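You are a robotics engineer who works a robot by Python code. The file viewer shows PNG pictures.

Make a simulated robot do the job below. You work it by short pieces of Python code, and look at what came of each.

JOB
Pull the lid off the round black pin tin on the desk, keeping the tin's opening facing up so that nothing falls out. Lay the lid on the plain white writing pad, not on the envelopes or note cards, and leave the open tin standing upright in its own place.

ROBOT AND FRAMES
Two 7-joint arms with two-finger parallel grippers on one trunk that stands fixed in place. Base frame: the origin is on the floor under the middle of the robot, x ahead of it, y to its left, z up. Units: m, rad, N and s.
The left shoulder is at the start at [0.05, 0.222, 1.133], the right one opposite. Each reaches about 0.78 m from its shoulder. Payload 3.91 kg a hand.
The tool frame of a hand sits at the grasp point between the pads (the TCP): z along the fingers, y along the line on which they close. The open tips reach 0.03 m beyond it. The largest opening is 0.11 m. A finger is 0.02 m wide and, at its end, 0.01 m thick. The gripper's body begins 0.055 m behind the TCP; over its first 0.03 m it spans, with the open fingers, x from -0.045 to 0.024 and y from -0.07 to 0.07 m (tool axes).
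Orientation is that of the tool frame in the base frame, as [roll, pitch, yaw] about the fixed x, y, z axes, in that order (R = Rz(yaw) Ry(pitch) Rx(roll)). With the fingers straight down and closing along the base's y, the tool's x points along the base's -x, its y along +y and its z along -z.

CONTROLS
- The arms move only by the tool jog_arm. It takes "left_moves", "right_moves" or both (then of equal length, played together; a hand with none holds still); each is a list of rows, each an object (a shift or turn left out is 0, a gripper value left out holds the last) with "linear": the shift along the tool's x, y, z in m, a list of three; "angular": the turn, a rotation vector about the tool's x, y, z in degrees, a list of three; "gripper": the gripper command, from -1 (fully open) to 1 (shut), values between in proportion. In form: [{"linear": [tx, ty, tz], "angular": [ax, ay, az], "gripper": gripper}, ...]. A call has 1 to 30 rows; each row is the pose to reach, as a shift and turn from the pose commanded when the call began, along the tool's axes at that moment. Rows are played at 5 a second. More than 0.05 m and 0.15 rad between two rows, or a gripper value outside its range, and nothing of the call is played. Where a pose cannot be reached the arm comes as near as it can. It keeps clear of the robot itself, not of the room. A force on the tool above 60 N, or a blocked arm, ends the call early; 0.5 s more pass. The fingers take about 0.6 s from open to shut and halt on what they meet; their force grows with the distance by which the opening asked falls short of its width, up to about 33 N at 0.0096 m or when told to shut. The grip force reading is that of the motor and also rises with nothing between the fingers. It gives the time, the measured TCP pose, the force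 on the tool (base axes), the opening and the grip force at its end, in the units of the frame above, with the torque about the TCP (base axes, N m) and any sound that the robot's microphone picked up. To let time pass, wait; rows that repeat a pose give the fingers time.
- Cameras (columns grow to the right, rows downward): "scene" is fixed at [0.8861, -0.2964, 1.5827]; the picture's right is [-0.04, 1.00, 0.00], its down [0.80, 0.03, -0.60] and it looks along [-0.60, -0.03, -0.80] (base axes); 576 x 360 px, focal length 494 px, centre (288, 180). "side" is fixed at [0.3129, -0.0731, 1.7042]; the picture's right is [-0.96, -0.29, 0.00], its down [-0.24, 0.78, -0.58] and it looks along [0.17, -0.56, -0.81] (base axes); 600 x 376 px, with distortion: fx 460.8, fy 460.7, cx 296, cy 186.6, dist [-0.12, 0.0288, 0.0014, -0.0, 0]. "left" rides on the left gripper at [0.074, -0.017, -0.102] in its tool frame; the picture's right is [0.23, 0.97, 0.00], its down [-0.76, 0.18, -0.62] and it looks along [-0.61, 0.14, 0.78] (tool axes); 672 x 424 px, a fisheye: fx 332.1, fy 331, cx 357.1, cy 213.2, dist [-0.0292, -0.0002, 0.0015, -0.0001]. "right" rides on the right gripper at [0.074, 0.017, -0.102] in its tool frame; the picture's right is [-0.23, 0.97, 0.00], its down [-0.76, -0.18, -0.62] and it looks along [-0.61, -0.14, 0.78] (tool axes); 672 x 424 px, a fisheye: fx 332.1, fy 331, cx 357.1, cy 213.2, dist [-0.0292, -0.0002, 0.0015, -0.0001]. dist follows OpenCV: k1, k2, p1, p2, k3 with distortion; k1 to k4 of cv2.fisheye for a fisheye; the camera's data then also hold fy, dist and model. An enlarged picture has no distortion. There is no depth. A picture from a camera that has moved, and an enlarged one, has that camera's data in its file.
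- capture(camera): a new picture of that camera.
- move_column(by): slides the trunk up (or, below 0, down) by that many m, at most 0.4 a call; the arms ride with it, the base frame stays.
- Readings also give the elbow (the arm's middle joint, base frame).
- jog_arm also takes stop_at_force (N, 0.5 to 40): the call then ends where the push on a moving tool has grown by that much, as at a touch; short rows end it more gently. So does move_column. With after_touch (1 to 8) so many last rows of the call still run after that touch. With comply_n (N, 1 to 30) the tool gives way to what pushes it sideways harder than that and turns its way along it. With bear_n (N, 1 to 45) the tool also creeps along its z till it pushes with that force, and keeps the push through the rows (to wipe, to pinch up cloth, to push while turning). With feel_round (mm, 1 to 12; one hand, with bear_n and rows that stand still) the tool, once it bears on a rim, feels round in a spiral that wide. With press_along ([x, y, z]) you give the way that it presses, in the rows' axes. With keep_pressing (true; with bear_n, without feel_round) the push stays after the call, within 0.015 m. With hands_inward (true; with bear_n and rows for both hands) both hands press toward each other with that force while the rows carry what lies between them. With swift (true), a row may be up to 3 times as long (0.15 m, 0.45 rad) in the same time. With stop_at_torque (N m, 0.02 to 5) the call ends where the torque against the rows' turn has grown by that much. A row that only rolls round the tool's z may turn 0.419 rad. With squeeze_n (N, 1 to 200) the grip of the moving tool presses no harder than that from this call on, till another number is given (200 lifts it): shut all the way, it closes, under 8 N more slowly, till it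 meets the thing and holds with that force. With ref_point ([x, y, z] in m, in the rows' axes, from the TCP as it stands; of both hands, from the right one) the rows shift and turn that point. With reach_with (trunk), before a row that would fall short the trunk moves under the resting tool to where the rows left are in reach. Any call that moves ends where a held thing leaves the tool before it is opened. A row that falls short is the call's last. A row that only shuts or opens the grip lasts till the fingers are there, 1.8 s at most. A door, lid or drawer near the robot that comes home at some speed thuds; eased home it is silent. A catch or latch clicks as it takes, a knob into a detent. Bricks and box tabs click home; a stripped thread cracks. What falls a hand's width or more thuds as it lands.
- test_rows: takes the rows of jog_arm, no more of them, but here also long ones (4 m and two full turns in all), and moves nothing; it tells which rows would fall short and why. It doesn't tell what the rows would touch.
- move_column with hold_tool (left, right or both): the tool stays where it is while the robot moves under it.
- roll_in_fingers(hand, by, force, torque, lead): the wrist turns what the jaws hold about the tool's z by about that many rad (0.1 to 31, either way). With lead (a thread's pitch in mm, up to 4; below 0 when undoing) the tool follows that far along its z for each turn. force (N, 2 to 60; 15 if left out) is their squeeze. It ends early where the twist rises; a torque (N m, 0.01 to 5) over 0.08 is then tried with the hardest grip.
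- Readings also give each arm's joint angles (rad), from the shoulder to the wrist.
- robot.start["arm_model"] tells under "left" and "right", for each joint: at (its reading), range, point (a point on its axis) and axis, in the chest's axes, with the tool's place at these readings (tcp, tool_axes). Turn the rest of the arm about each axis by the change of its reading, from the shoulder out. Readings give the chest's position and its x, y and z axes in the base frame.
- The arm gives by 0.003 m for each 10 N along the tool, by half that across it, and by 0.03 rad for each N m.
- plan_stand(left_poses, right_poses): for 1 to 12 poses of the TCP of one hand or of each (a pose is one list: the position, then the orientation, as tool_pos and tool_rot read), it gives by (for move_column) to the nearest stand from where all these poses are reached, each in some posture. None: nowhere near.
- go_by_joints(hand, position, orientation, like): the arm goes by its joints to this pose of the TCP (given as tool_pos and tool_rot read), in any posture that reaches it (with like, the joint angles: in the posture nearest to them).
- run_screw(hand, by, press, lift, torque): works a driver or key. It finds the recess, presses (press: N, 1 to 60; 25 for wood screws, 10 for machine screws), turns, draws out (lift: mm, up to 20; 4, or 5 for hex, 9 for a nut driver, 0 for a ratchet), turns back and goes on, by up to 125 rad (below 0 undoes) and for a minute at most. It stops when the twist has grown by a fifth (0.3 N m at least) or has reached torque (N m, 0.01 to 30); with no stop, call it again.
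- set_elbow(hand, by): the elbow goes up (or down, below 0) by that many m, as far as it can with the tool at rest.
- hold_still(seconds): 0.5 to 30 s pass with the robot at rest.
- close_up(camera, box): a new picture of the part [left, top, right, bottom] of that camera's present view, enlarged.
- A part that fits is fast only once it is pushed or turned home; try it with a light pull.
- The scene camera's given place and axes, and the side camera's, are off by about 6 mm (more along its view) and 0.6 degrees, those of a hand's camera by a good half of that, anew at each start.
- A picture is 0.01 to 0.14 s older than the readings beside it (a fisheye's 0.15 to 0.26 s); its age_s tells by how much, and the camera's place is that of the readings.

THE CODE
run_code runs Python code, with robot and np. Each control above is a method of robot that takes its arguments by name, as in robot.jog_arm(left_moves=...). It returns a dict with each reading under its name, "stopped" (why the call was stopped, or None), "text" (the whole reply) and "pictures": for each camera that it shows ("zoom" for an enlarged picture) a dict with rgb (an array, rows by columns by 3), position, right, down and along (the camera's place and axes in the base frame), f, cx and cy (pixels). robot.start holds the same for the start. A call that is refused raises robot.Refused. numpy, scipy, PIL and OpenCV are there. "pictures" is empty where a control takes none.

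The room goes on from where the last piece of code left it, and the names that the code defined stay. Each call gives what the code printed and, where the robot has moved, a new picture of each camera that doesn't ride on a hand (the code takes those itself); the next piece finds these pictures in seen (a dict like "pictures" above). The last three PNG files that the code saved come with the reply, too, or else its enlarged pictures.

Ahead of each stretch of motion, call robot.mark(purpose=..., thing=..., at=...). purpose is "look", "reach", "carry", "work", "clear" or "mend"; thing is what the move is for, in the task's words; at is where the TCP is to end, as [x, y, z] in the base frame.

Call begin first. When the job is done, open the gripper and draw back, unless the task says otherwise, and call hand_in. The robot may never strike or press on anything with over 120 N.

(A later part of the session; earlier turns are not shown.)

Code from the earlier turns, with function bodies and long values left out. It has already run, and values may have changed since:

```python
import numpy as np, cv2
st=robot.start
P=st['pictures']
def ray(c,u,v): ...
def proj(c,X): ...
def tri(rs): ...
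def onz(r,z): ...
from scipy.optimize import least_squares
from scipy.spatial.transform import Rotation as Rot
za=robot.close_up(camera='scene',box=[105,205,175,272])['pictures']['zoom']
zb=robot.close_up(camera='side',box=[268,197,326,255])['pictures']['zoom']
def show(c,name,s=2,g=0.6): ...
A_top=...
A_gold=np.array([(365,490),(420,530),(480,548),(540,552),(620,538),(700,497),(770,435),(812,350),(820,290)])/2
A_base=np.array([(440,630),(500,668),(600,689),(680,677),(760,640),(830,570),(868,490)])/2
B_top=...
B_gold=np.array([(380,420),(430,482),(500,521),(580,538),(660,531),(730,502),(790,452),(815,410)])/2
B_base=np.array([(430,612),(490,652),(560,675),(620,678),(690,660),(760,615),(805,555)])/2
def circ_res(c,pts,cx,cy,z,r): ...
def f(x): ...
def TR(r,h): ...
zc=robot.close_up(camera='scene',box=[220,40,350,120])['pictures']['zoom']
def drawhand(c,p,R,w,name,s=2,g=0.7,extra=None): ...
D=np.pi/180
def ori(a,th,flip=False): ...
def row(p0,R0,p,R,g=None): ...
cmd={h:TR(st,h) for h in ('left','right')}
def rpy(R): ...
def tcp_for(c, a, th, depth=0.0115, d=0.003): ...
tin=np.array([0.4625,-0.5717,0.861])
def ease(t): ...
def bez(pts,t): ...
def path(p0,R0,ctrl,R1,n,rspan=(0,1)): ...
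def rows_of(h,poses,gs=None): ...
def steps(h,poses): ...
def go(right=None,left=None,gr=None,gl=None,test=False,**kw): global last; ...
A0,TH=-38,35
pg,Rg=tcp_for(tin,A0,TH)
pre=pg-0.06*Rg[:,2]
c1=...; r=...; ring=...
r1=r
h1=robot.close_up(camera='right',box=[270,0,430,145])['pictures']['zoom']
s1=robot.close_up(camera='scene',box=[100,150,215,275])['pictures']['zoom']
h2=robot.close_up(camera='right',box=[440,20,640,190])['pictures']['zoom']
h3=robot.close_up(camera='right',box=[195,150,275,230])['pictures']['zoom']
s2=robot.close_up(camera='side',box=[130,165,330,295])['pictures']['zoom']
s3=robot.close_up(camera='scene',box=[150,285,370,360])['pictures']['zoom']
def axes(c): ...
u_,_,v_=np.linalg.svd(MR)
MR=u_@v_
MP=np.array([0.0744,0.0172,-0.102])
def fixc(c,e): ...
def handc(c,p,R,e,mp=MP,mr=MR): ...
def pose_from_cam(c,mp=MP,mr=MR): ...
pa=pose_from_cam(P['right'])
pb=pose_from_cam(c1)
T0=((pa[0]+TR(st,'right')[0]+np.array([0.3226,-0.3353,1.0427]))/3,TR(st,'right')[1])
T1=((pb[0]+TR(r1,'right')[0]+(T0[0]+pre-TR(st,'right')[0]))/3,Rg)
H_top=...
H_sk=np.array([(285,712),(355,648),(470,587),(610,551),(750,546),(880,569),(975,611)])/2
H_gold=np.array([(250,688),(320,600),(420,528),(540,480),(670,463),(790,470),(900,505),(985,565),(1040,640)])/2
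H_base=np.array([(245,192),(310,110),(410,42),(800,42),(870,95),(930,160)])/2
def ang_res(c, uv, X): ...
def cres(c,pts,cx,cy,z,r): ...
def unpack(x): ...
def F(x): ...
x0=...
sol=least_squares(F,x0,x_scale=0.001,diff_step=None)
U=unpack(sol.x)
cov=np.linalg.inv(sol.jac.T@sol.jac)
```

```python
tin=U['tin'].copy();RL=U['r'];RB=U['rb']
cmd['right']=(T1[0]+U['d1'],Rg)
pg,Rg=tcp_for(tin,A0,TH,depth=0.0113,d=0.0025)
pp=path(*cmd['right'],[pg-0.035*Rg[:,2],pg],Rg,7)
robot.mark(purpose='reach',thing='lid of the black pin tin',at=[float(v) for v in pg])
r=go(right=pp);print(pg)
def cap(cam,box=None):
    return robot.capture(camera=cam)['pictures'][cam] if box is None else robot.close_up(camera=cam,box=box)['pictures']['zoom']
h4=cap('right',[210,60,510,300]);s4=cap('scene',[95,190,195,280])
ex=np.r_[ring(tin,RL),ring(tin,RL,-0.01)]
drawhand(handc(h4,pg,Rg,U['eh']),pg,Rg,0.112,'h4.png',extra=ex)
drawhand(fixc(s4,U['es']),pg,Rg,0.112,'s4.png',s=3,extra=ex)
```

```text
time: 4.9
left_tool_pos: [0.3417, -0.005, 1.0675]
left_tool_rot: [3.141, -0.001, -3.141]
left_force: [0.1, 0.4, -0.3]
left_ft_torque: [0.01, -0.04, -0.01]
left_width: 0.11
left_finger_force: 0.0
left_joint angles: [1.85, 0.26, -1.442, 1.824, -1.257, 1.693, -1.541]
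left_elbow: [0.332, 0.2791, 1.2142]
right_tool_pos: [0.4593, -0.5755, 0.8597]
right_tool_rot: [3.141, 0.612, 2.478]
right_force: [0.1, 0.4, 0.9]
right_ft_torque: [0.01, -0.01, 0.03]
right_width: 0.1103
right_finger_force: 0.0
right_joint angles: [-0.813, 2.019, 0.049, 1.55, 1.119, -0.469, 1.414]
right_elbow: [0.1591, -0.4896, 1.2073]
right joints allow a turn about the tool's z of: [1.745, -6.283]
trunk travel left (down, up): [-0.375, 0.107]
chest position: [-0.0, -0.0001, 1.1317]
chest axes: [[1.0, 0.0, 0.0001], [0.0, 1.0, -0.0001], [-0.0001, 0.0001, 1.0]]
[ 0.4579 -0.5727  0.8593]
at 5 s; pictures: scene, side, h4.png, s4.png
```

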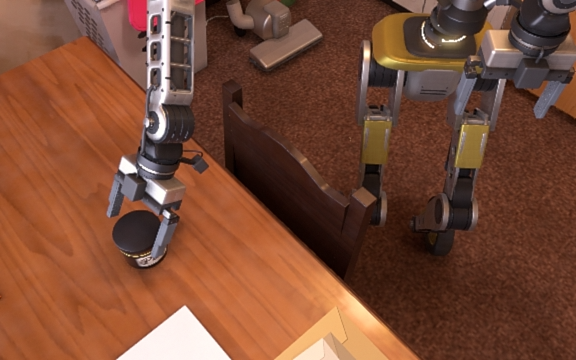

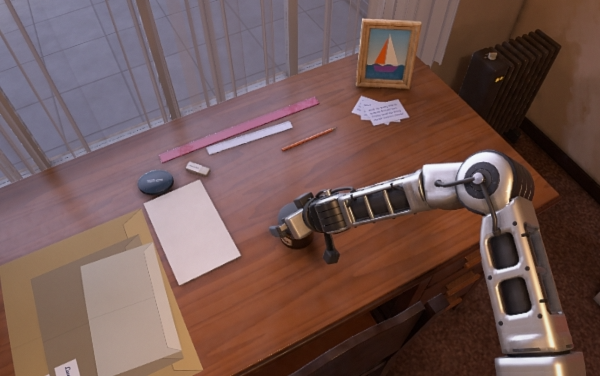

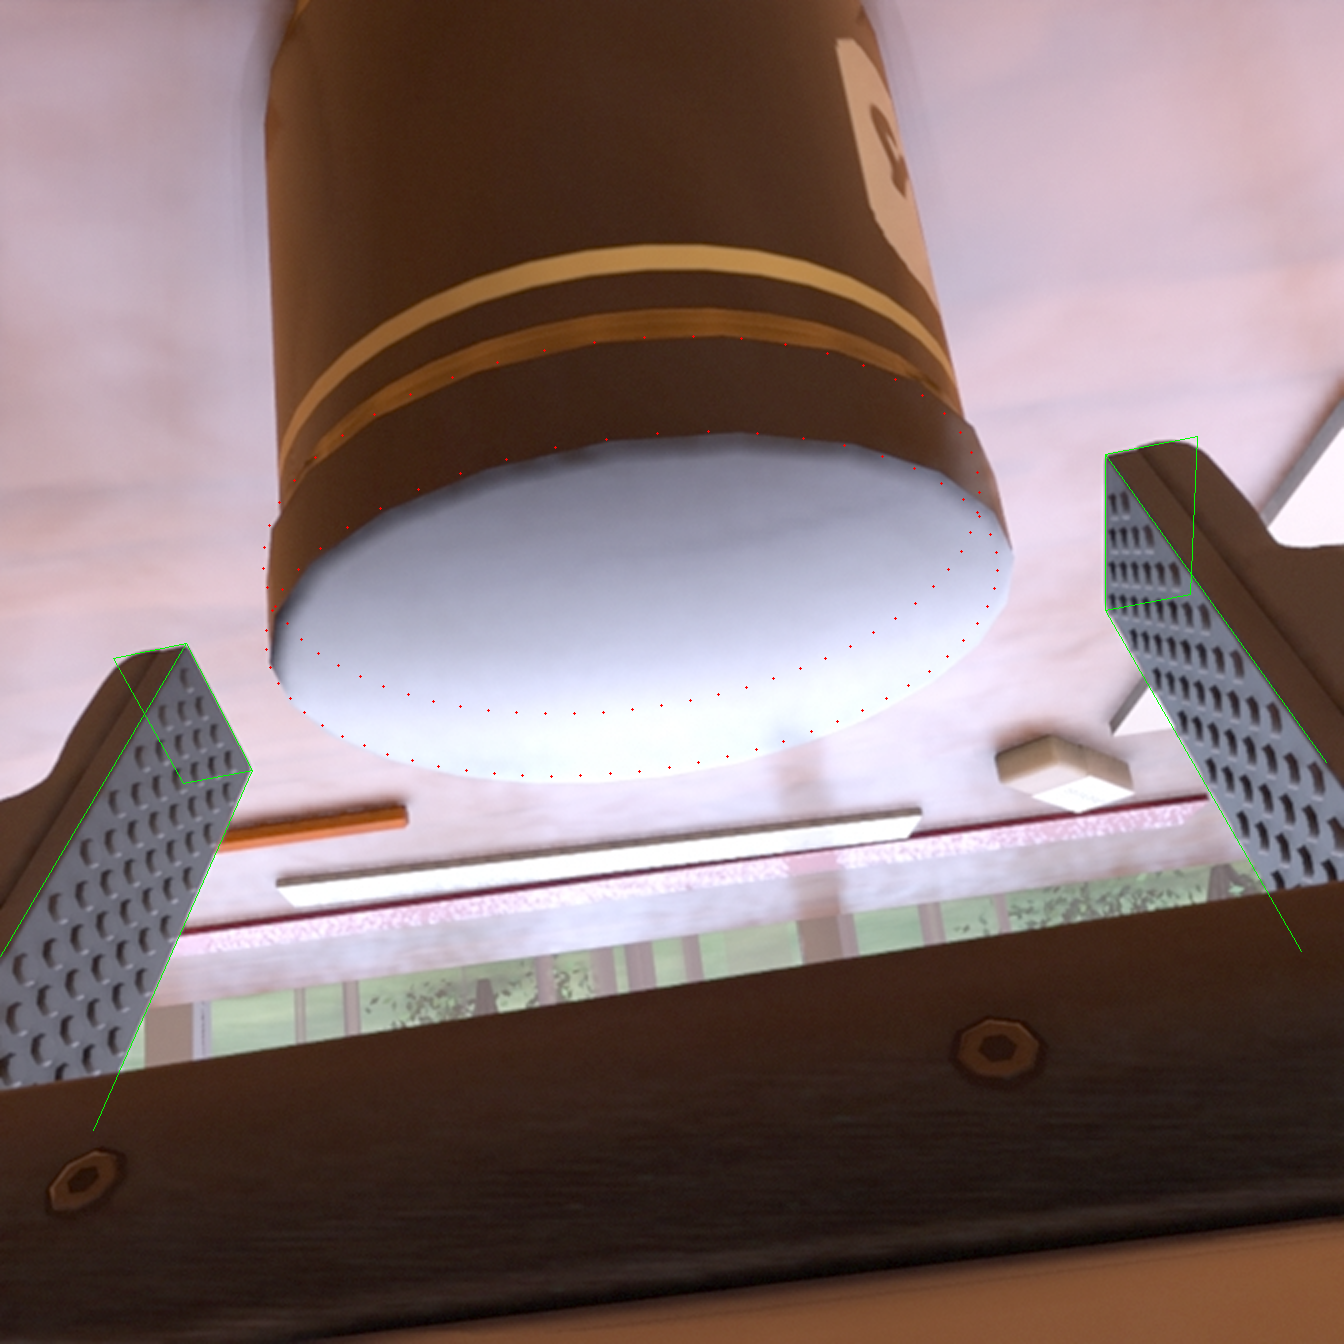

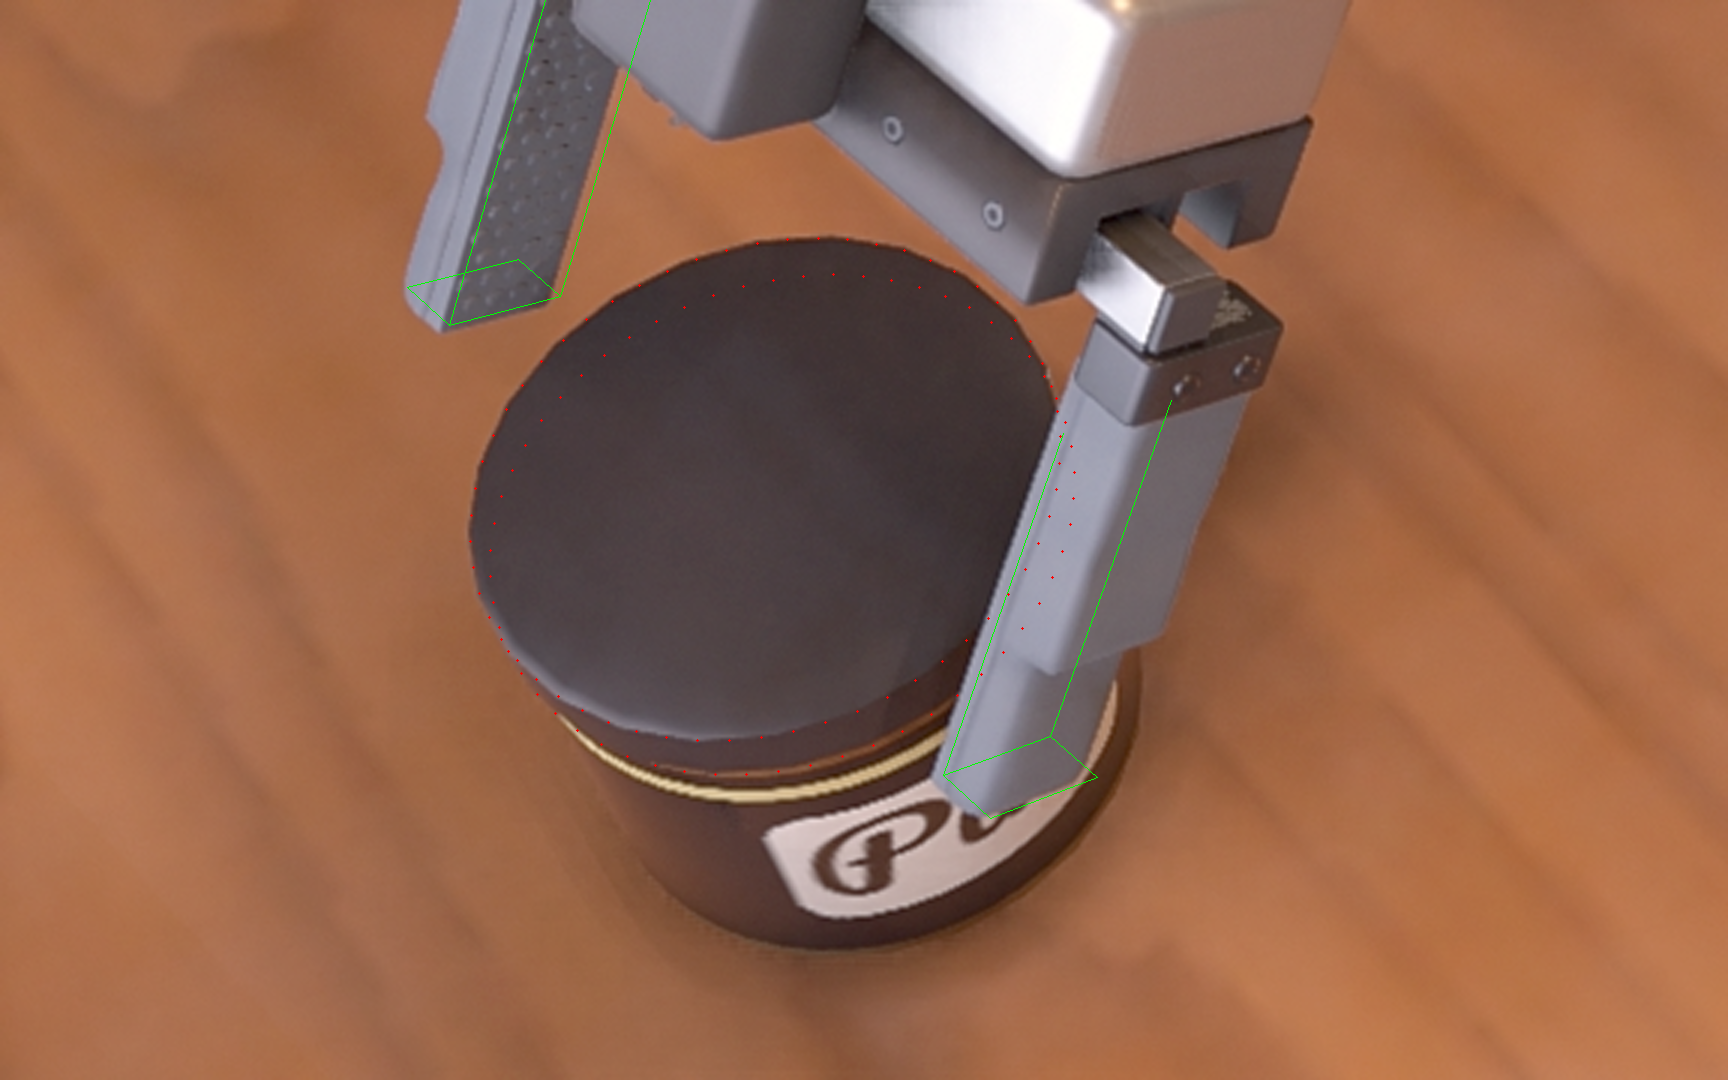

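```python
u0=np.array([np.cos(A0*D),np.sin(A0*D),0])
pg2=pg-0.001*u0
robot.mark(purpose='reach',thing='lid of the black pin tin',at=[float(v) for v in pg2])
r=go(right=[(pg2,Rg)]*3,gr=[-0.6,-0.3,1])
rgrip=r
h5=cap('right',[210,20,510,260])
if 0.076<r['right_width']<0.087:
    up=pg2+[0,0,0.016]
    robot.mark(purpose='work',thing='lid of the black pin tin',at=[float(v) for v in up])
    r=go(right=path(pg2,Rg,[up],Rg,5))
h6=cap('right',[210,20,510,260]);s6=cap('scene',[95,190,195,280])
show(h5,'h5.png',1);show(h6,'h6.png',1);show(s6,'s6.png',2)
```

```text
time: 5.7
left_tool_pos: [0.3417, -0.0051, 1.0674]
left_tool_rot: [3.141, -0.001, -3.141]
left_force: [-0.1, 0.5, 0.5]
left_mean force: [-0.17, -0.44, 0.14]
left_ft_torque: [-0.01, 0.0, 0.0]
left_width: 0.11
left_finger_force: 0.1
left_joint angles: [1.85, 0.26, -1.442, 1.824, -1.257, 1.693, -1.541]
left_elbow: [0.332, 0.2791, 1.2142]
right_tool_pos: [0.4582, -0.5733, 0.8589]
right_tool_rot: [-3.14, 0.612, 2.479]
right_force: [-0.5, -0.2, 1.0]
right_mean force: [-0.13, 0.04, -0.08]
right_ft_torque: [-0.02, -0.01, -0.03]
right_width: 0.085
right_finger_force: 32.7
right_joint angles: [-0.808, 2.016, 0.047, 1.557, 1.108, -0.475, 1.421]
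right_elbow: [0.1592, -0.4907, 1.206]
right joints allow a turn about the tool's z of: [1.745, -6.283]
trunk travel left (down, up): [-0.375, 0.107]
chest position: [0.0001, -0.0001, 1.1317]
chest axes: [[1.0, 0.0, 0.0], [0.0, 1.0, 0.0], [0.0, 0.0, 1.0]]
time: 6.9
left_tool_pos: [0.3417, -0.0051, 1.0675]
left_tool_rot: [3.141, -0.001, -3.141]
left_force: [0.0, 0.4, 0.7]
left_ft_torque: [0.03, -0.02, -0.02]
left_width: 0.11
left_finger_force: 0.1
left_joint angles: [1.85, 0.26, -1.442, 1.824, -1.257, 1.693, -1.541]
left_elbow: [0.332, 0.2791, 1.2142]
right_tool_pos: [0.4573, -0.5744, 0.8757]
right_tool_rot: [3.141, 0.612, 2.479]
right_force: [-0.3, -0.7, -1.0]
right_ft_torque: [0.0, 0.01, 0.01]
right_width: 0.085
right_finger_force: 32.8
right_joint angles: [-0.728, 2.018, 0.003, 1.576, 1.162, -0.494, 1.363]
right_elbow: [0.151, -0.4922, 1.2127]
right joints allow a turn about the tool's z of: [1.745, -6.283]
trunk travel left (down, up): [-0.375, 0.107]
chest position: [0.0001, -0.0001, 1.1317]
chest axes: [[1.0, 0.0, 0.0], [0.0, 1.0, 0.0], [0.0, 0.0, 1.0]]
at 7 s; pictures: scene, side, h5.png, h6.png, s6.png
```

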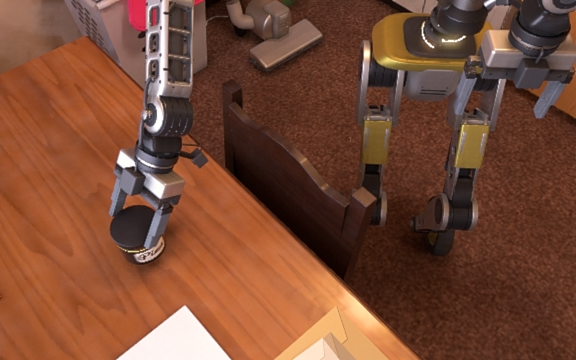

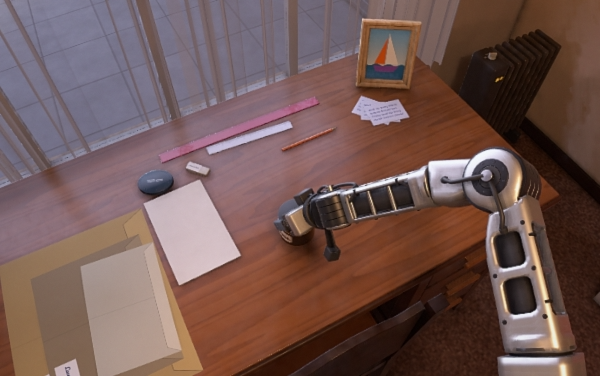

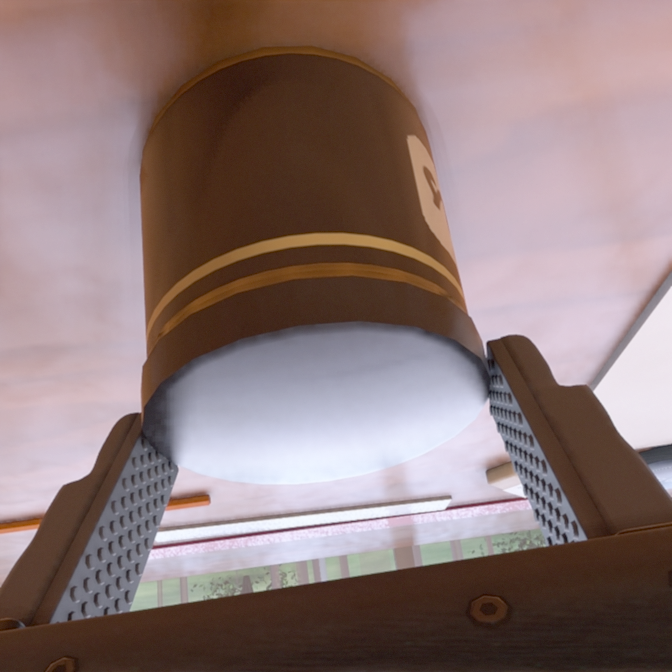

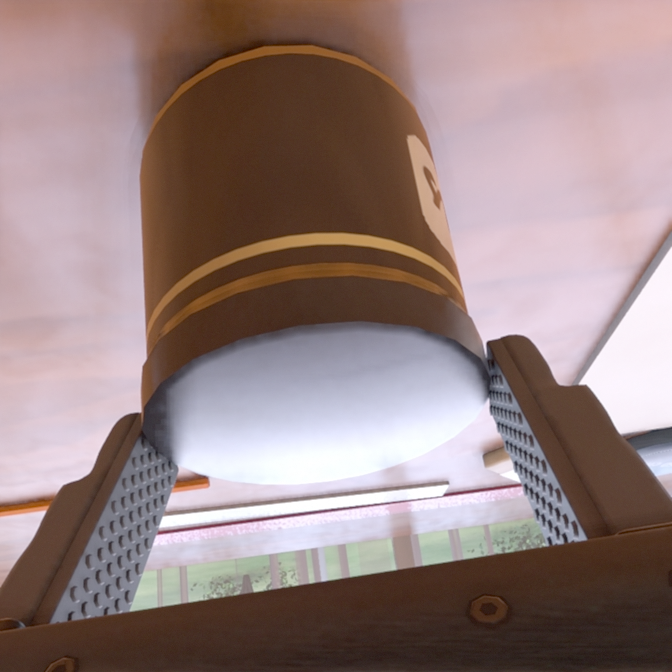

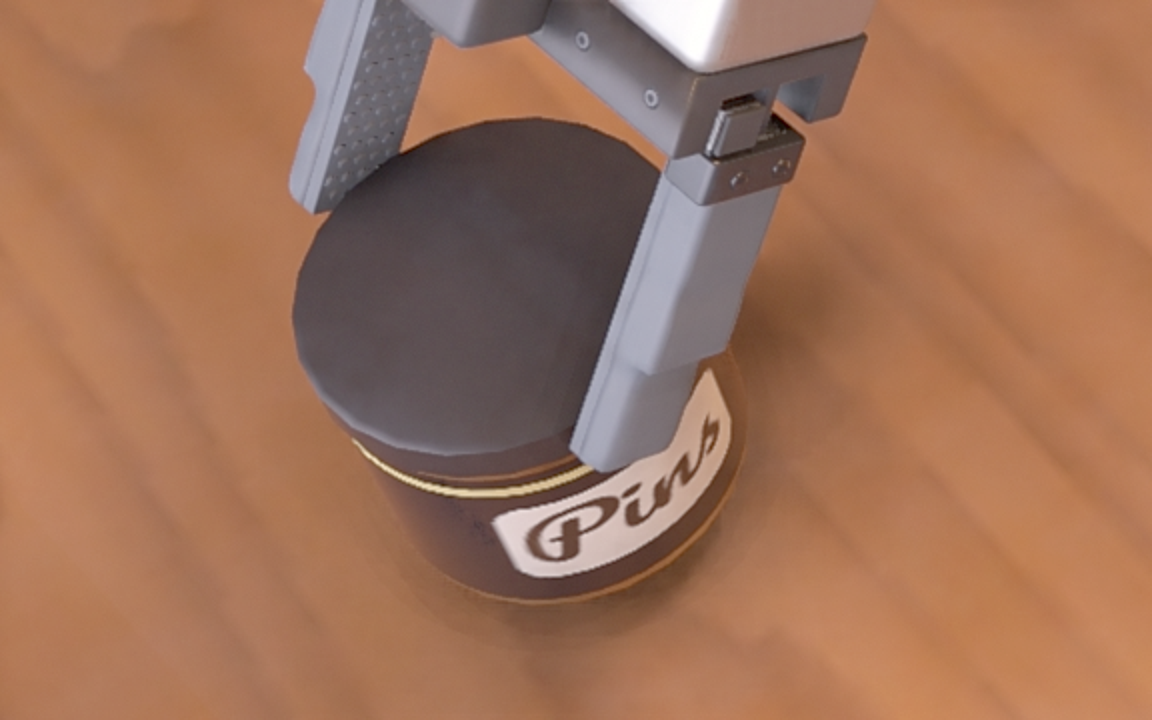

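```python
from scipy.spatial import cKDTree
SC=fixc(P['scene'],U['es']);SD=fixc(P['side'],U['ed'])
print('post R',tri([ray(SC,690/3,255/3),ray(SD,1315/3,905/3)]))
print('post L',tri([ray(SC,1092/3,590/3),ray(P['left'],153,108)]),onz(ray(SC,1092/3,590/3),0.9))
print('edge',[onz(ray(SC,*p),0.77).round(3) for p in [(225,168),(345,282),(420,360)]])
# lid centre in the right tool frame, from the picture while holding
H6=handc(h6,pg2,Rg,U['eh'])
t6=np.array([(143,425),(160,385),(200,355),(250,335),(320,323),(400,326),(450,340),(480,365),(470,425),(420,460),(350,481),(280,484),(220,478)],float)
g6=np.array([(152,322),(175,292),(220,262),(280,243),(340,239),(400,251),(440,274)],float)
b6=np.array([(160,112),(200,74),(250,51),(300,45),(350,56),(400,90)],float)
s_=least_squares(lambda x:np.r_[cres(H6,t6,*x[:3],RL),cres(H6,g6,x[0],x[1],x[2]-0.0198,RB),cres(H6,b6,x[0],x[1],x[2]-x[3],RB)*.5],np.r_[tin,0.07],x_scale=0.001)
print(s_.x,s_.x[:3]-tin,np.std(s_.fun))
LIDT=Rg.T@(s_.x[:3]-pg2);print('lid top in tool',LIDT, 'low corner rel lid top',(Rg@(np.array([0.01,0,0.03])-LIDT))@np.c_[u0,[0,0,1]],(Rg@(np.array([0.01,0,0.03])-LIDT))[2])
def boxp(x,y,z,s=0.006):
    g=[np.linspace(a,b,max(2,int((b-a)/s)+1)) for a,b in (x,y,z)]
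    return np.stack(np.meshgrid(*g),-1).reshape(-1,3)
def handpts(w,side):
    L=[boxp((-.024,.024),(-.062,.062),(-.12,-.055)),boxp((-.047,-.02),(-.018,.018),(-.11,-.06)),boxp((-.035,.035),(-.035,.035),(-.22,-.12),.01)]
    for sy in(-1,1):
        y=sorted((sy*w/2,sy*(w/2+.016)));L+=[boxp((-.01,.01),y,(-.04,.03)),boxp((-.013,.013),y,(-.07,-.04))]
    cy=0.017*(1 if side=='right' else -1)
    L+=[boxp((.06,.105),(cy-.022,cy+.022),(-.135,-.088)),boxp((.03,.07),(min(0,cy)-.008,max(0,cy)+.008),(-.15,-.12))]
    return np.concatenate(L)
def clear(pr,Rr,wr,pl,Rl,wl):
    return cKDTree(handpts(wr,'right')@Rr.T+pr).query(handpts(wl,'left')@Rl.T+pl)[0].min()
M=np.array([0.51,-0.32,1.03])  # lid top at the meeting
for aR in (-10,10,25,40,55):
    out=[]
    for aL,thL,fl in ((-65,90,True),(-75,90,True),(-65,80,True),(-70,78,False)):
        Rr=ori(aR,TH);pr=M-Rr@LIDT;Rl=ori(aL,thL,fl);pl=M-[0,0,0.046]-0.008*Rl[:,2]
        pr2,_=tcp_for(M,aR,TH,depth=0.024,d=0.005)
        out.append((round(clear(pr,Rr,.085,pl,Rl,.11),3),round(clear(pr2,Rr,.11,pl,Rl,.08),3)))
    print(aR,out)
```

```text
post R (array([ 0.1519, -0.4504,  0.8907]), [np.float64(0.0018862959211026849), np.float64(0.001886295921102932)])
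post L (array([ 0.4018, -0.197 ,  0.8874]), [np.float64(0.00717485233651784), np.float64(0.007174852336517822)]) [ 0.4157 -0.1935  0.9   ]
edge [array([ 0.27 , -0.459,  0.77 ]), array([ 0.511, -0.214,  0.77 ]), array([ 0.64 , -0.095,  0.77 ])]
[ 0.465  -0.5784  0.842   0.0721] [-0.0021  0.0014  0.0017] 0.0003853893812364644
lid top in tool [ 0.0017 -0.0002  0.0199] low corner rel lid top [-0.001 -0.013] -0.012993790082015996
-10 [(np.float64(0.014), np.float64(0.003)), (np.float64(0.013), np.float64(0.002)), (np.float64(0.002), np.float64(0.001)), (np.float64(0.002), np.float64(0.001))]
10 [(np.float64(0.011), np.float64(0.002)), (np.float64(0.01), np.float64(0.002)), (np.float64(0.003), np.float64(0.001)), (np.float64(0.001), np.float64(0.001))]
25 [(np.float64(0.01), np.float64(0.002)), (np.float64(0.011), np.float64(0.002)), (np.float64(0.002), np.float64(0.001)), (np.float64(0.001), np.float64(0.001))]
40 [(np.float64(0.011), np.float64(0.002)), (np.float64(0.014), np.float64(0.003)), (np.float64(0.003), np.float64(0.001)), (np.float64(0.002), np.float64(0.0))]
55 [(np.float64(0.016), np.float64(0.003)), (np.float64(0.02), np.float64(0.008)), (np.float64(0.005), np.float64(0.001)), (np.float64(0.005), np.float64(0.002))]
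at 7 s; pictures: none, as the robot has not moved
```

```python
res=[]
for aR in (-50,-38,-25,45,60,75):
    out=[]
    for aL,thL,fl in ((-65,90,True),(-75,90,True),(-70,85,False),(-80,90,False),(-60,80,False)):
        Rr=ori(aR,TH);pr=M-Rr@LIDT;Rl=ori(aL,thL,fl);pl=M-[0,0,0.050]-0.014*Rl[:,2]
        pr2,_=tcp_for(M,aR,TH,depth=0.022,d=0.005)
        out.append((float(round(clear(pr,Rr,.085,pl,Rl,.11),3)),float(round(clear(pr2,Rr,.104,pl,Rl,.08),3))))
    print(aR,out)
for Mx in ([0.51,-0.32,1.10],[0.50,-0.30,1.10],[0.51,-0.31,1.05]):
    Mx=np.array(Mx)
    for aL,thL,fl in ((-75,90,True),(-70,85,False),(-75,88,False),(-80,90,False),(-60,80,False)):
        Rl=ori(aL,thL,fl);pl=Mx-[0,0,0.050]-0.014*Rl[:,2]
        r=robot.test_rows(left_moves=[row(*cmd['left'],pl-0.08*Rl[:,2],Rl),row(*cmd['left'],pl,Rl)])
        print(Mx,aL,thL,fl,round(Rot.from_matrix(cmd['left'][1].T@Rl).magnitude()/D),r['text'][:130])
```

```text
-50 [(0.001, 0.001), (0.006, 0.007), (0.025, 0.016), (0.027, 0.018), (0.017, 0.007)]
-38 [(0.01, 0.006), (0.011, 0.004), (0.025, 0.014), (0.029, 0.016), (0.017, 0.008)]
-25 [(0.011, 0.005), (0.013, 0.009), (0.02, 0.011), (0.02, 0.009), (0.022, 0.01)]
45 [(0.019, 0.008), (0.023, 0.013), (0.011, 0.004), (0.017, 0.015), (0.006, 0.001)]
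60 [(0.025, 0.015), (0.029, 0.018), (0.017, 0.011), (0.029, 0.018), (0.009, 0.003)]
75 [(0.029, 0.018), (0.027, 0.018), (0.025, 0.015), (0.027, 0.018), (0.017, 0.009)]
[ 0.51 -0.32  1.1 ] -75 90 True 129 every row is in reach
[ 0.51 -0.32  1.1 ] -70 85 False 106 every row is in reach
[ 0.51 -0.32  1.1 ] -75 88 False 110 every row is in reach
[ 0.51 -0.32  1.1 ] -80 90 False 114 every row is in reach
[ 0.51 -0.32  1.1 ] -60 80 False 97 every row is in reach
[ 0.5 -0.3  1.1] -75 90 True 129 every row is in reach
[ 0.5 -0.3  1.1] -70 85 False 106 every row is in reach
[ 0.5 -0.3  1.1] -75 88 False 110 every row is in reach
[ 0.5 -0.3  1.1] -80 90 False 114 every row is in reach
[ 0.5 -0.3  1.1] -60 80 False 97 every row is in reach
[ 0.51 -0.31  1.05] -75 90 True 129 every row is in reach
[ 0.51 -0.31  1.05] -70 85 False 106 every row is in reach
[ 0.51 -0.31  1.05] -75 88 False 110 every row is in reach
[ 0.51 -0.31  1.05] -80 90 False 114 every row is in reach
[ 0.51 -0.31  1.05] -60 80 False 97 every row is in reach
at 7 s; pictures: scene, side
```

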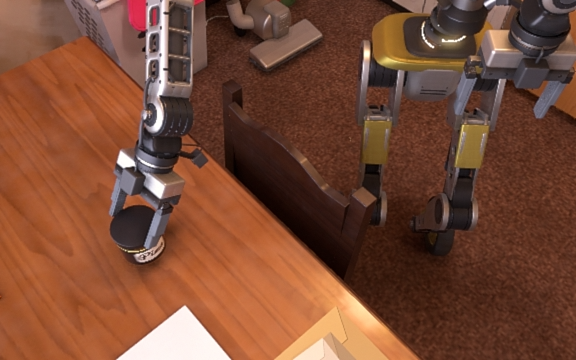

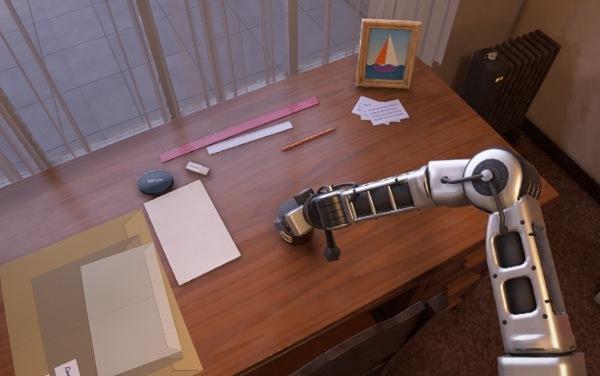

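```python
LIDT=Rg.T@(tin+[-0.001,0.0007,0.0008]-pg2)
M=np.array([0.515,-0.315,1.10]);Rr=Rg;prM=M-Rr@LIDT
Rl=ori(-75,88,False);plM=M-[0,0,0.050]-0.014*Rl[:,2];plpre=plM-0.075*Rl[:,2]
N=21
pr_=path(*cmd['right'],[cmd['right'][0]+[0,0,0.13],prM+[-0.01,-0.12,0],prM],Rr,N)
pl_=path(*cmd['left'],[cmd['left'][0]+[0.08,-0.03,0],plpre-0.08*Rl[:,2],plpre],Rl,N)
print([round(float(clear(*a,.085,*b,.11)),3) for a,b in zip(pr_,pl_)])
print('lowest left',min((handpts(.11,'left')@R.T+p)[:,2].min() for p,R in pl_))
t=go(right=pr_,left=pl_,test=True)
t2=go(right=pr_+[pr_[-1]],left=pl_+[(plM,Rl)],test=True)
```

```text
[0.372, 0.369, 0.364, 0.355, 0.34, 0.319, 0.295, 0.266, 0.236, 0.203, 0.171, 0.14, 0.108, 0.079, 0.06, 0.055, 0.056, 0.053, 0.05, 0.039, 0.035]
lowest left 0.9512411740793376
steps [('right', array([0.028, 0.   ])), ('left', array([0.02 , 0.138]))]
every row is in reach
steps [('right', array([0.028, 0.   ])), ('left', array([0.075, 0.138]))]
every row is in reach
at 7 s; pictures: scene, side
```

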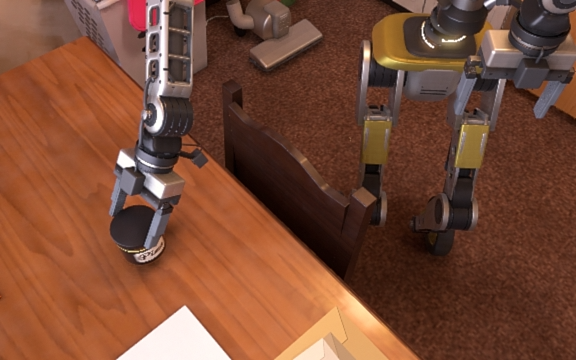

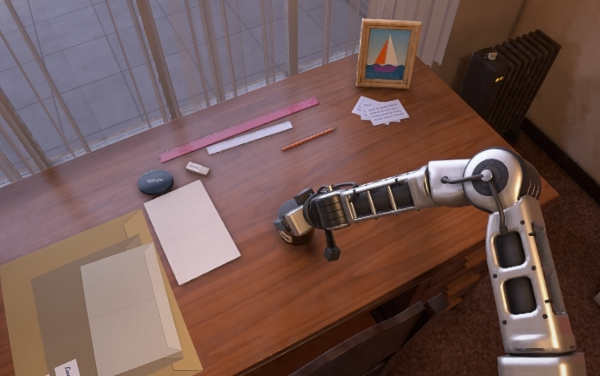

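```python
h7=cap('right',[210,20,510,260])
def edges(c,col=300):
    g=c['rgb'][:,col-5:col+6].astype(float).mean(1)[:,0];d=np.abs(np.diff(g));return [int(a+np.argmax(d[a:b])) for a,b in ((20,50),(228,240),(315,335))]
e6,e7=edges(h6),edges(h7);print(e6,e7)
if max(abs(a-b) for a,b in zip(e6[1:],e7[1:]))<=2:
    robot.mark(purpose='carry',thing='black pin tin, to the left hand',at=[float(v) for v in prM])
    r=go(right=pr_,left=pl_);rM=r
    h8=cap('right',[210,20,510,260]);print(edges(h8))
    l1=cap('left');show(l1,'l1.png',2,0.7)
    s7=cap('scene',[220,110,400,270]);show(s7,'s7.png',3,0.7);show(h8,'h8.png',1)
```

```text
[45, 234, 334] [45, 234, 334]
time: 11.7
left_tool_pos: [0.4922, -0.2306, 1.0525]
left_tool_rot: [3.099, 1.537, 1.793]
left_force: [-0.5, -0.2, -0.3]
left_ft_torque: [0.03, -0.01, 0.01]
left_width: 0.11
left_finger_force: 0.1
left_joint angles: [1.384, 0.072, -1.573, 1.354, -2.482, -0.03, -2.41]
left_elbow: [0.3435, 0.2235, 1.0785]
right_tool_pos: [0.506, -0.3089, 1.1178]
right_tool_rot: [3.141, 0.61, 2.478]
right_force: [-0.2, -0.4, -1.0]
right_ft_torque: [0.01, -0.01, 0.0]
right_width: 0.085
right_finger_force: 33.0
right_joint angles: [-0.607, 2.395, 0.749, 1.796, 1.578, -1.312, 1.506]
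right_elbow: [0.1919, -0.4122, 1.3111]
left joints allow a turn about the tool's z of: [0.873, -6.109]
right joints allow a turn about the tool's z of: [1.396, -4.363]
trunk travel left (down, up): [-0.375, 0.107]
chest position: [0.0002, 0.0006, 1.1332]
chest axes: [[1.0, 0.0, -0.0001], [0.0, 1.0, 0.0], [0.0001, 0.0, 1.0]]
[45, 234, 334]
at 12 s; pictures: scene, side, l1.png, s7.png, h8.png
```

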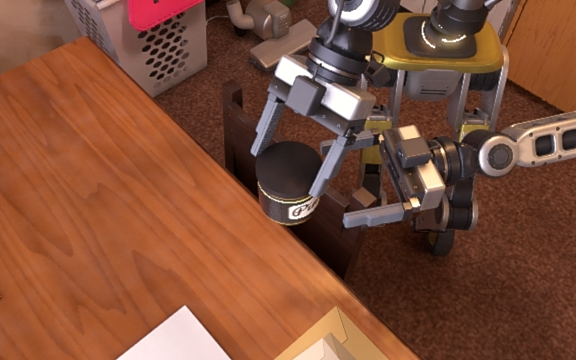

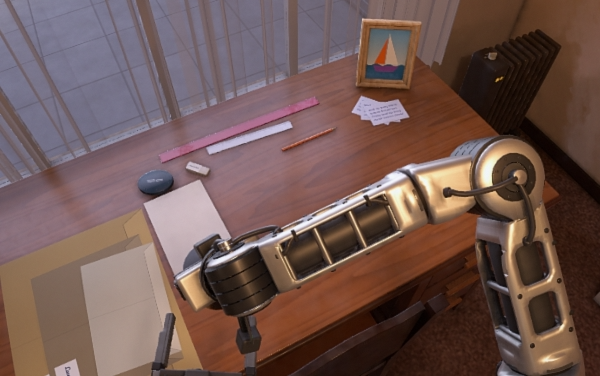

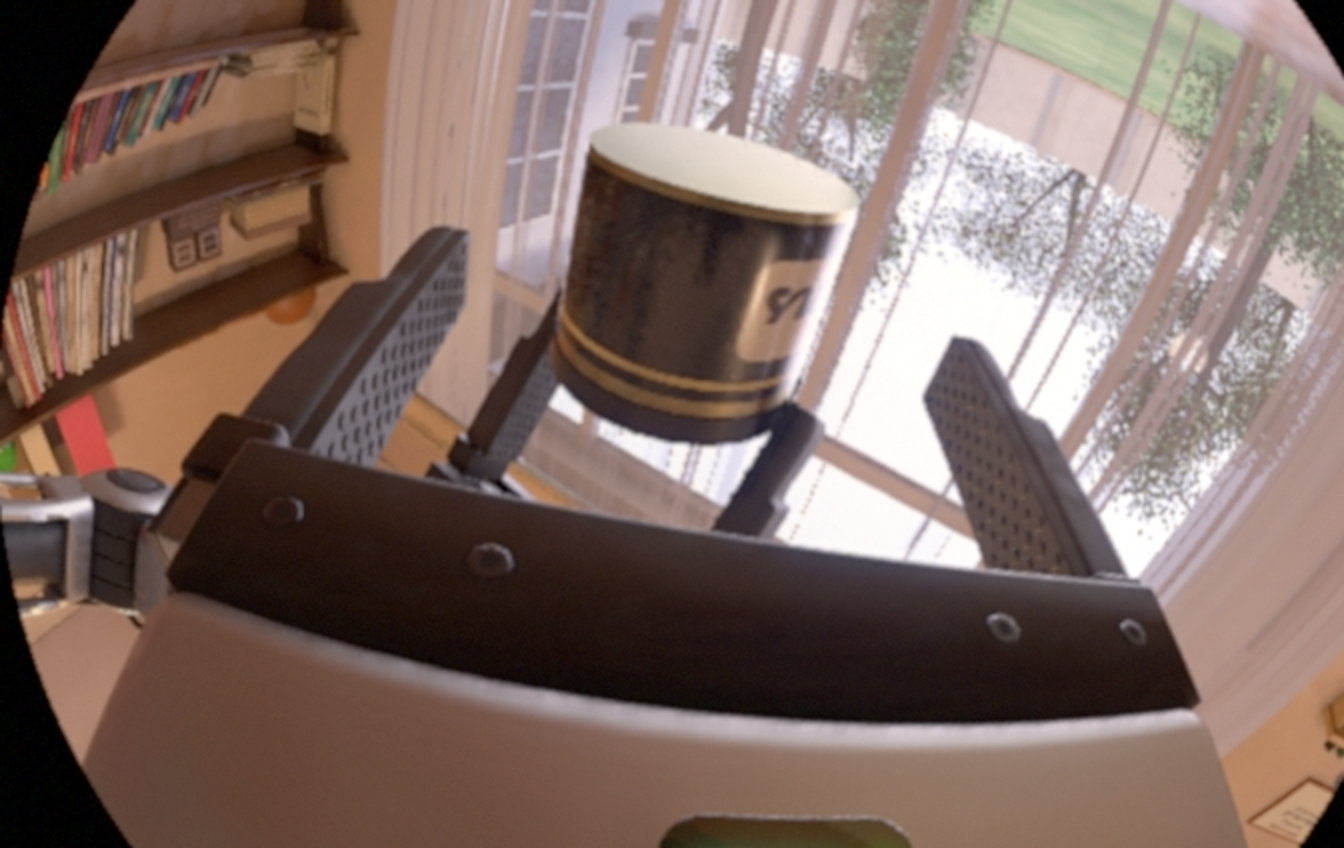

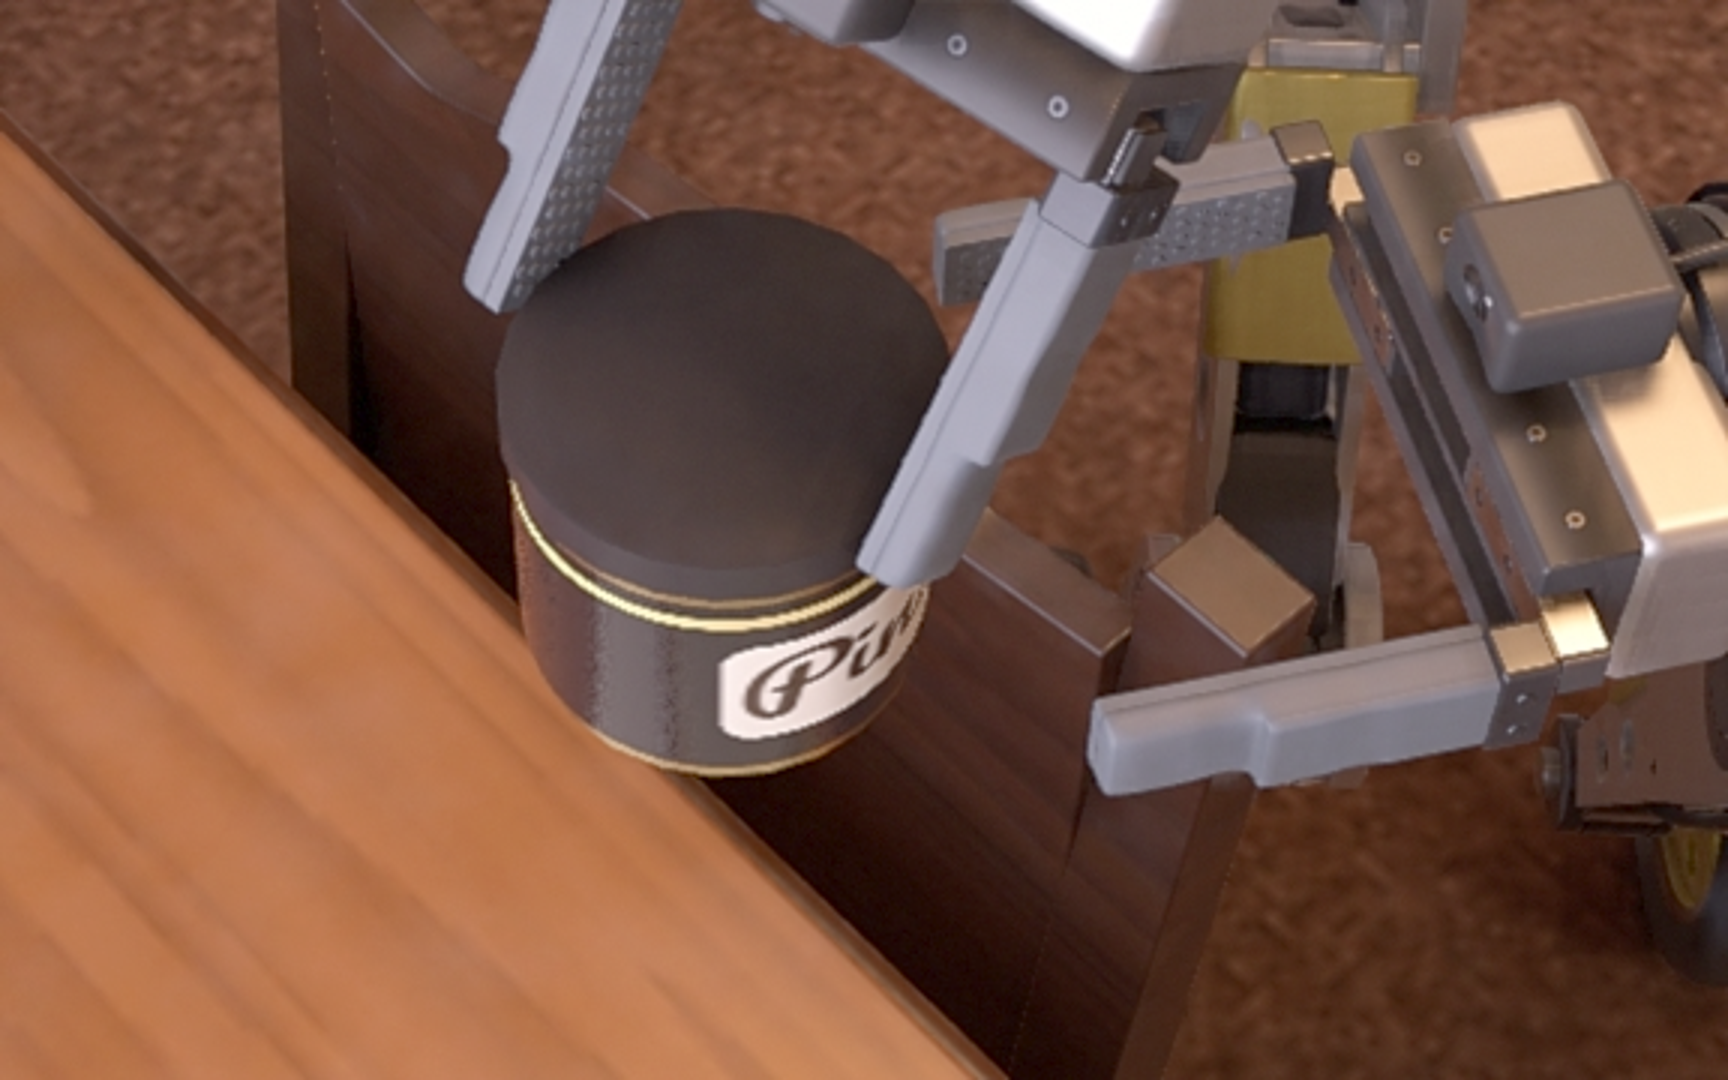

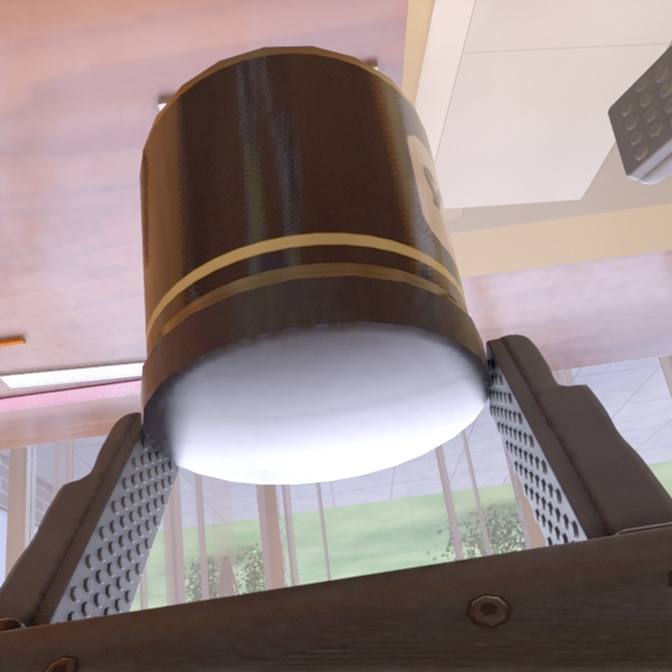

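```python
l2=cap('left',[205,45,505,235]);show(l2,'l2.png',2,0.8)
print(plpre,prM)
pl,Rl_=TR(r,'left');print(Rl_.T@(l2['position']-pl),(Rl_.T@axes(l2)).T, Rot.from_matrix(Rl.T@Rl_).as_rotvec())
```

```text
[ 0.492  -0.2291  1.0531] [ 0.5061 -0.308   1.1182]
[ 0.0744 -0.0171 -0.1032] [[ 0.2264  0.9739  0.0026]
 [-0.7606  0.1786 -0.6241]
 [-0.6084  0.1394  0.7813]] [-0.003  -0.0011  0.0013]
at 12 s; pictures: l2.png
```

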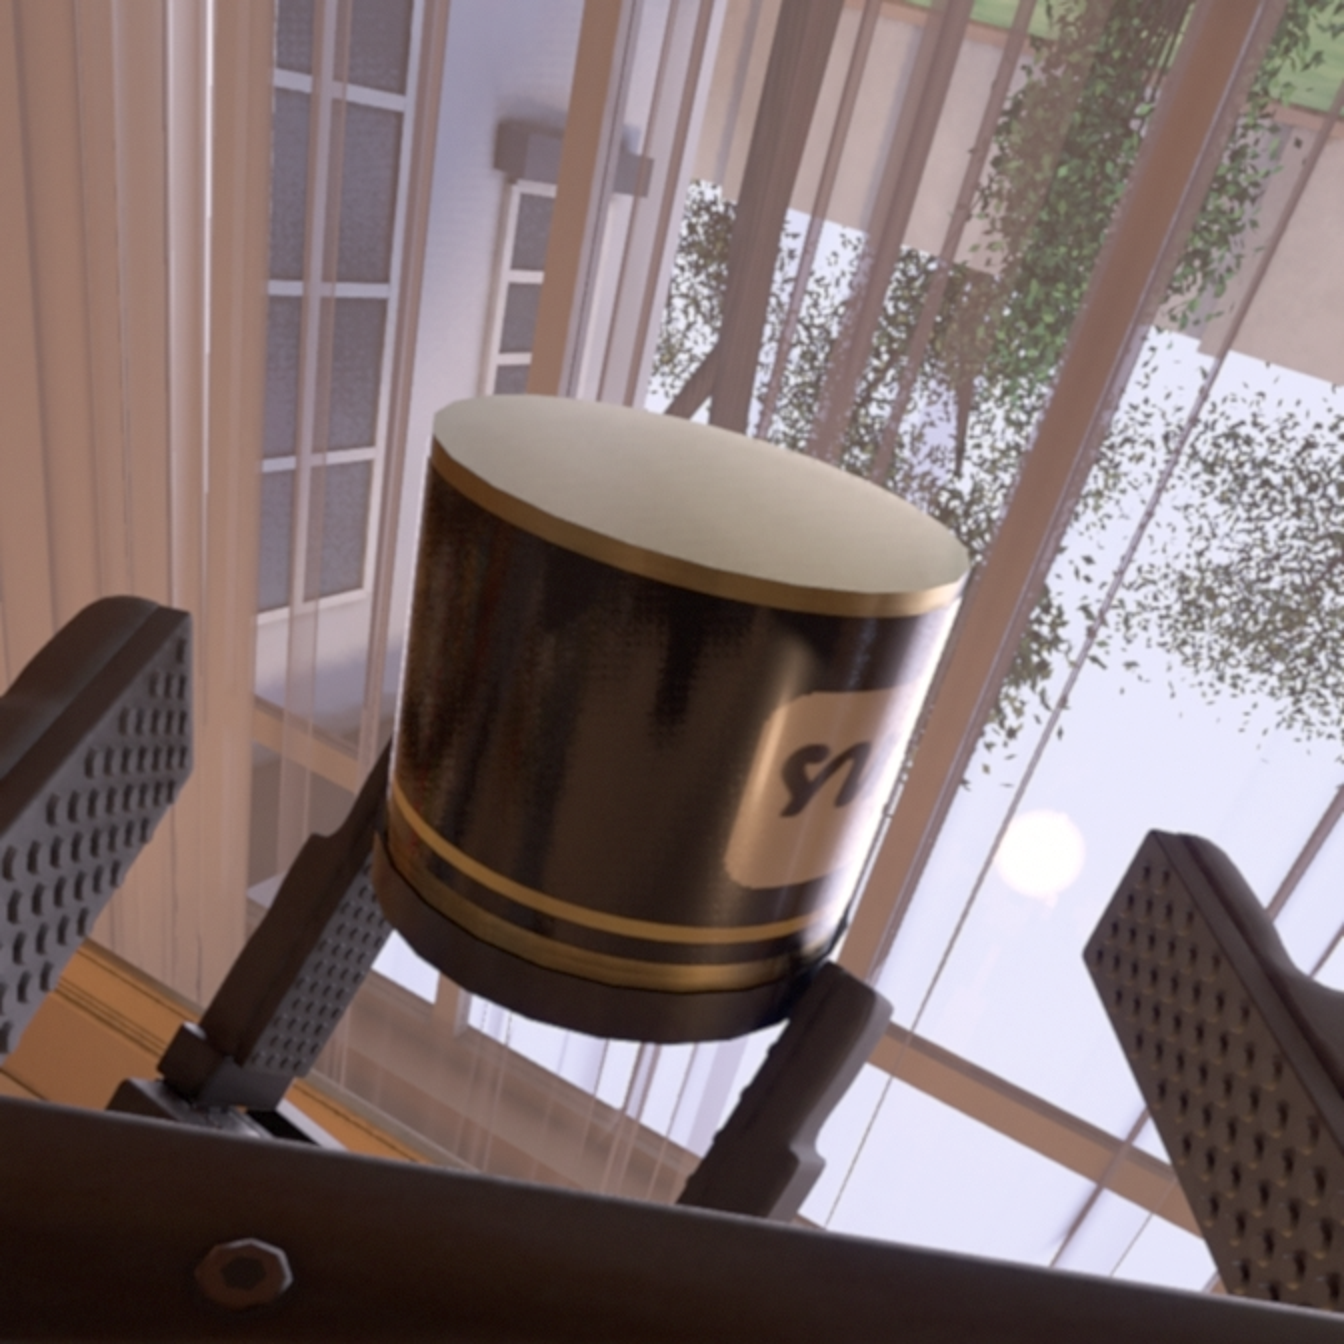

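```python
MRl=np.array([[0.2281,0.9736,0.001],[-0.7618,0.1778,-0.623],[-0.6063,0.1429,0.7822]]).T
u_,_,v_=np.linalg.svd(MRl);MRl=u_@v_;MPl=np.array([0.0744,-0.0172,-0.102])
Lb=np.array([(433,425),(460,402),(520,394),(600,402),(700,423),(800,456),(880,491),(945,528),(968,562),(950,585),(890,595),(800,587),(700,565),(600,534),(510,493),(455,457)])/2
Lg=np.array([(405,808),(450,855),(520,895),(600,923),(690,936),(760,934),(810,922)])/2
Lt=np.array([(400,933),(470,990),(550,1024),(650,1042),(720,1040),(780,1022)])/2
Ltips=[((191,612),(1,-1)),((192,772),(-1,-1)),((1150,830),(1,1)),((1083,955),(-1,1))]
S7tips=[((1096,698),(-1,1)),((943,248),(-1,-1)),((941,306),(1,-1))]
S7top=np.array([(497,380),(515,310),(600,240),(720,208),(820,225),(900,280),(945,350),(520,465),(600,540),(700,567),(790,560)])/3
def FL(x):
    e=x[:6];c=x[6:9];H=handc(l2,plpre,Rl,e,MPl,MRl);res=[]
    for uv,(sx,sy) in Ltips: res+=list(ang_res(H,np.array(uv)/2,plpre+Rl@[sx*.0099,sy*.056,.03])/.0002)
    res+=list(cres(H,Lb,c[0],c[1],c[2]-x[9],RB)/.0004)+list(cres(H,Lg,c[0],c[1],c[2]-.0198,RB)/.0004)+list(cres(H,Lt,*c,RL)/.0004)
    S=fixc(s7,U['es']+np.r_[x[10:13],0,0,0])
    for uv,(sx,sy) in S7tips: res+=list(ang_res(S,np.array(uv)/3,plpre+Rl@[sx*.0099,sy*.056,.03])/.0006)
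    res+=list(cres(S,S7top,*c,RL)/.0008)
    res+=list(e[:3]/.003)+list(e[3:]/.005)+[(x[9]-.071)/.001]+list(x[10:13]/.003)
    return np.array(res)
sl=least_squares(FL,np.r_[np.zeros(6),M,0.071,0,0,0],x_scale=.001)
print(sl.x,np.std(sl.fun),np.abs(sl.fun).max());EL=sl.x[:6];ML=sl.x[6:9]
print('lid top, left frame of commands',ML,'diff in left tool',Rl.T@(ML-M))
```

```text
[-0.0045  0.0009  0.0032  0.001  -0.0027 -0.0075  0.5147 -0.3154  1.103   0.0725  0.0009  0.0002  0.0033] 0.7292335613256735 1.5944823838534277
lid top, left frame of commands [ 0.5147 -0.3154  1.103 ] diff in left tool [-0.003  -0.0004  0.0002]
at 12 s; pictures: none, as the robot has not moved
```

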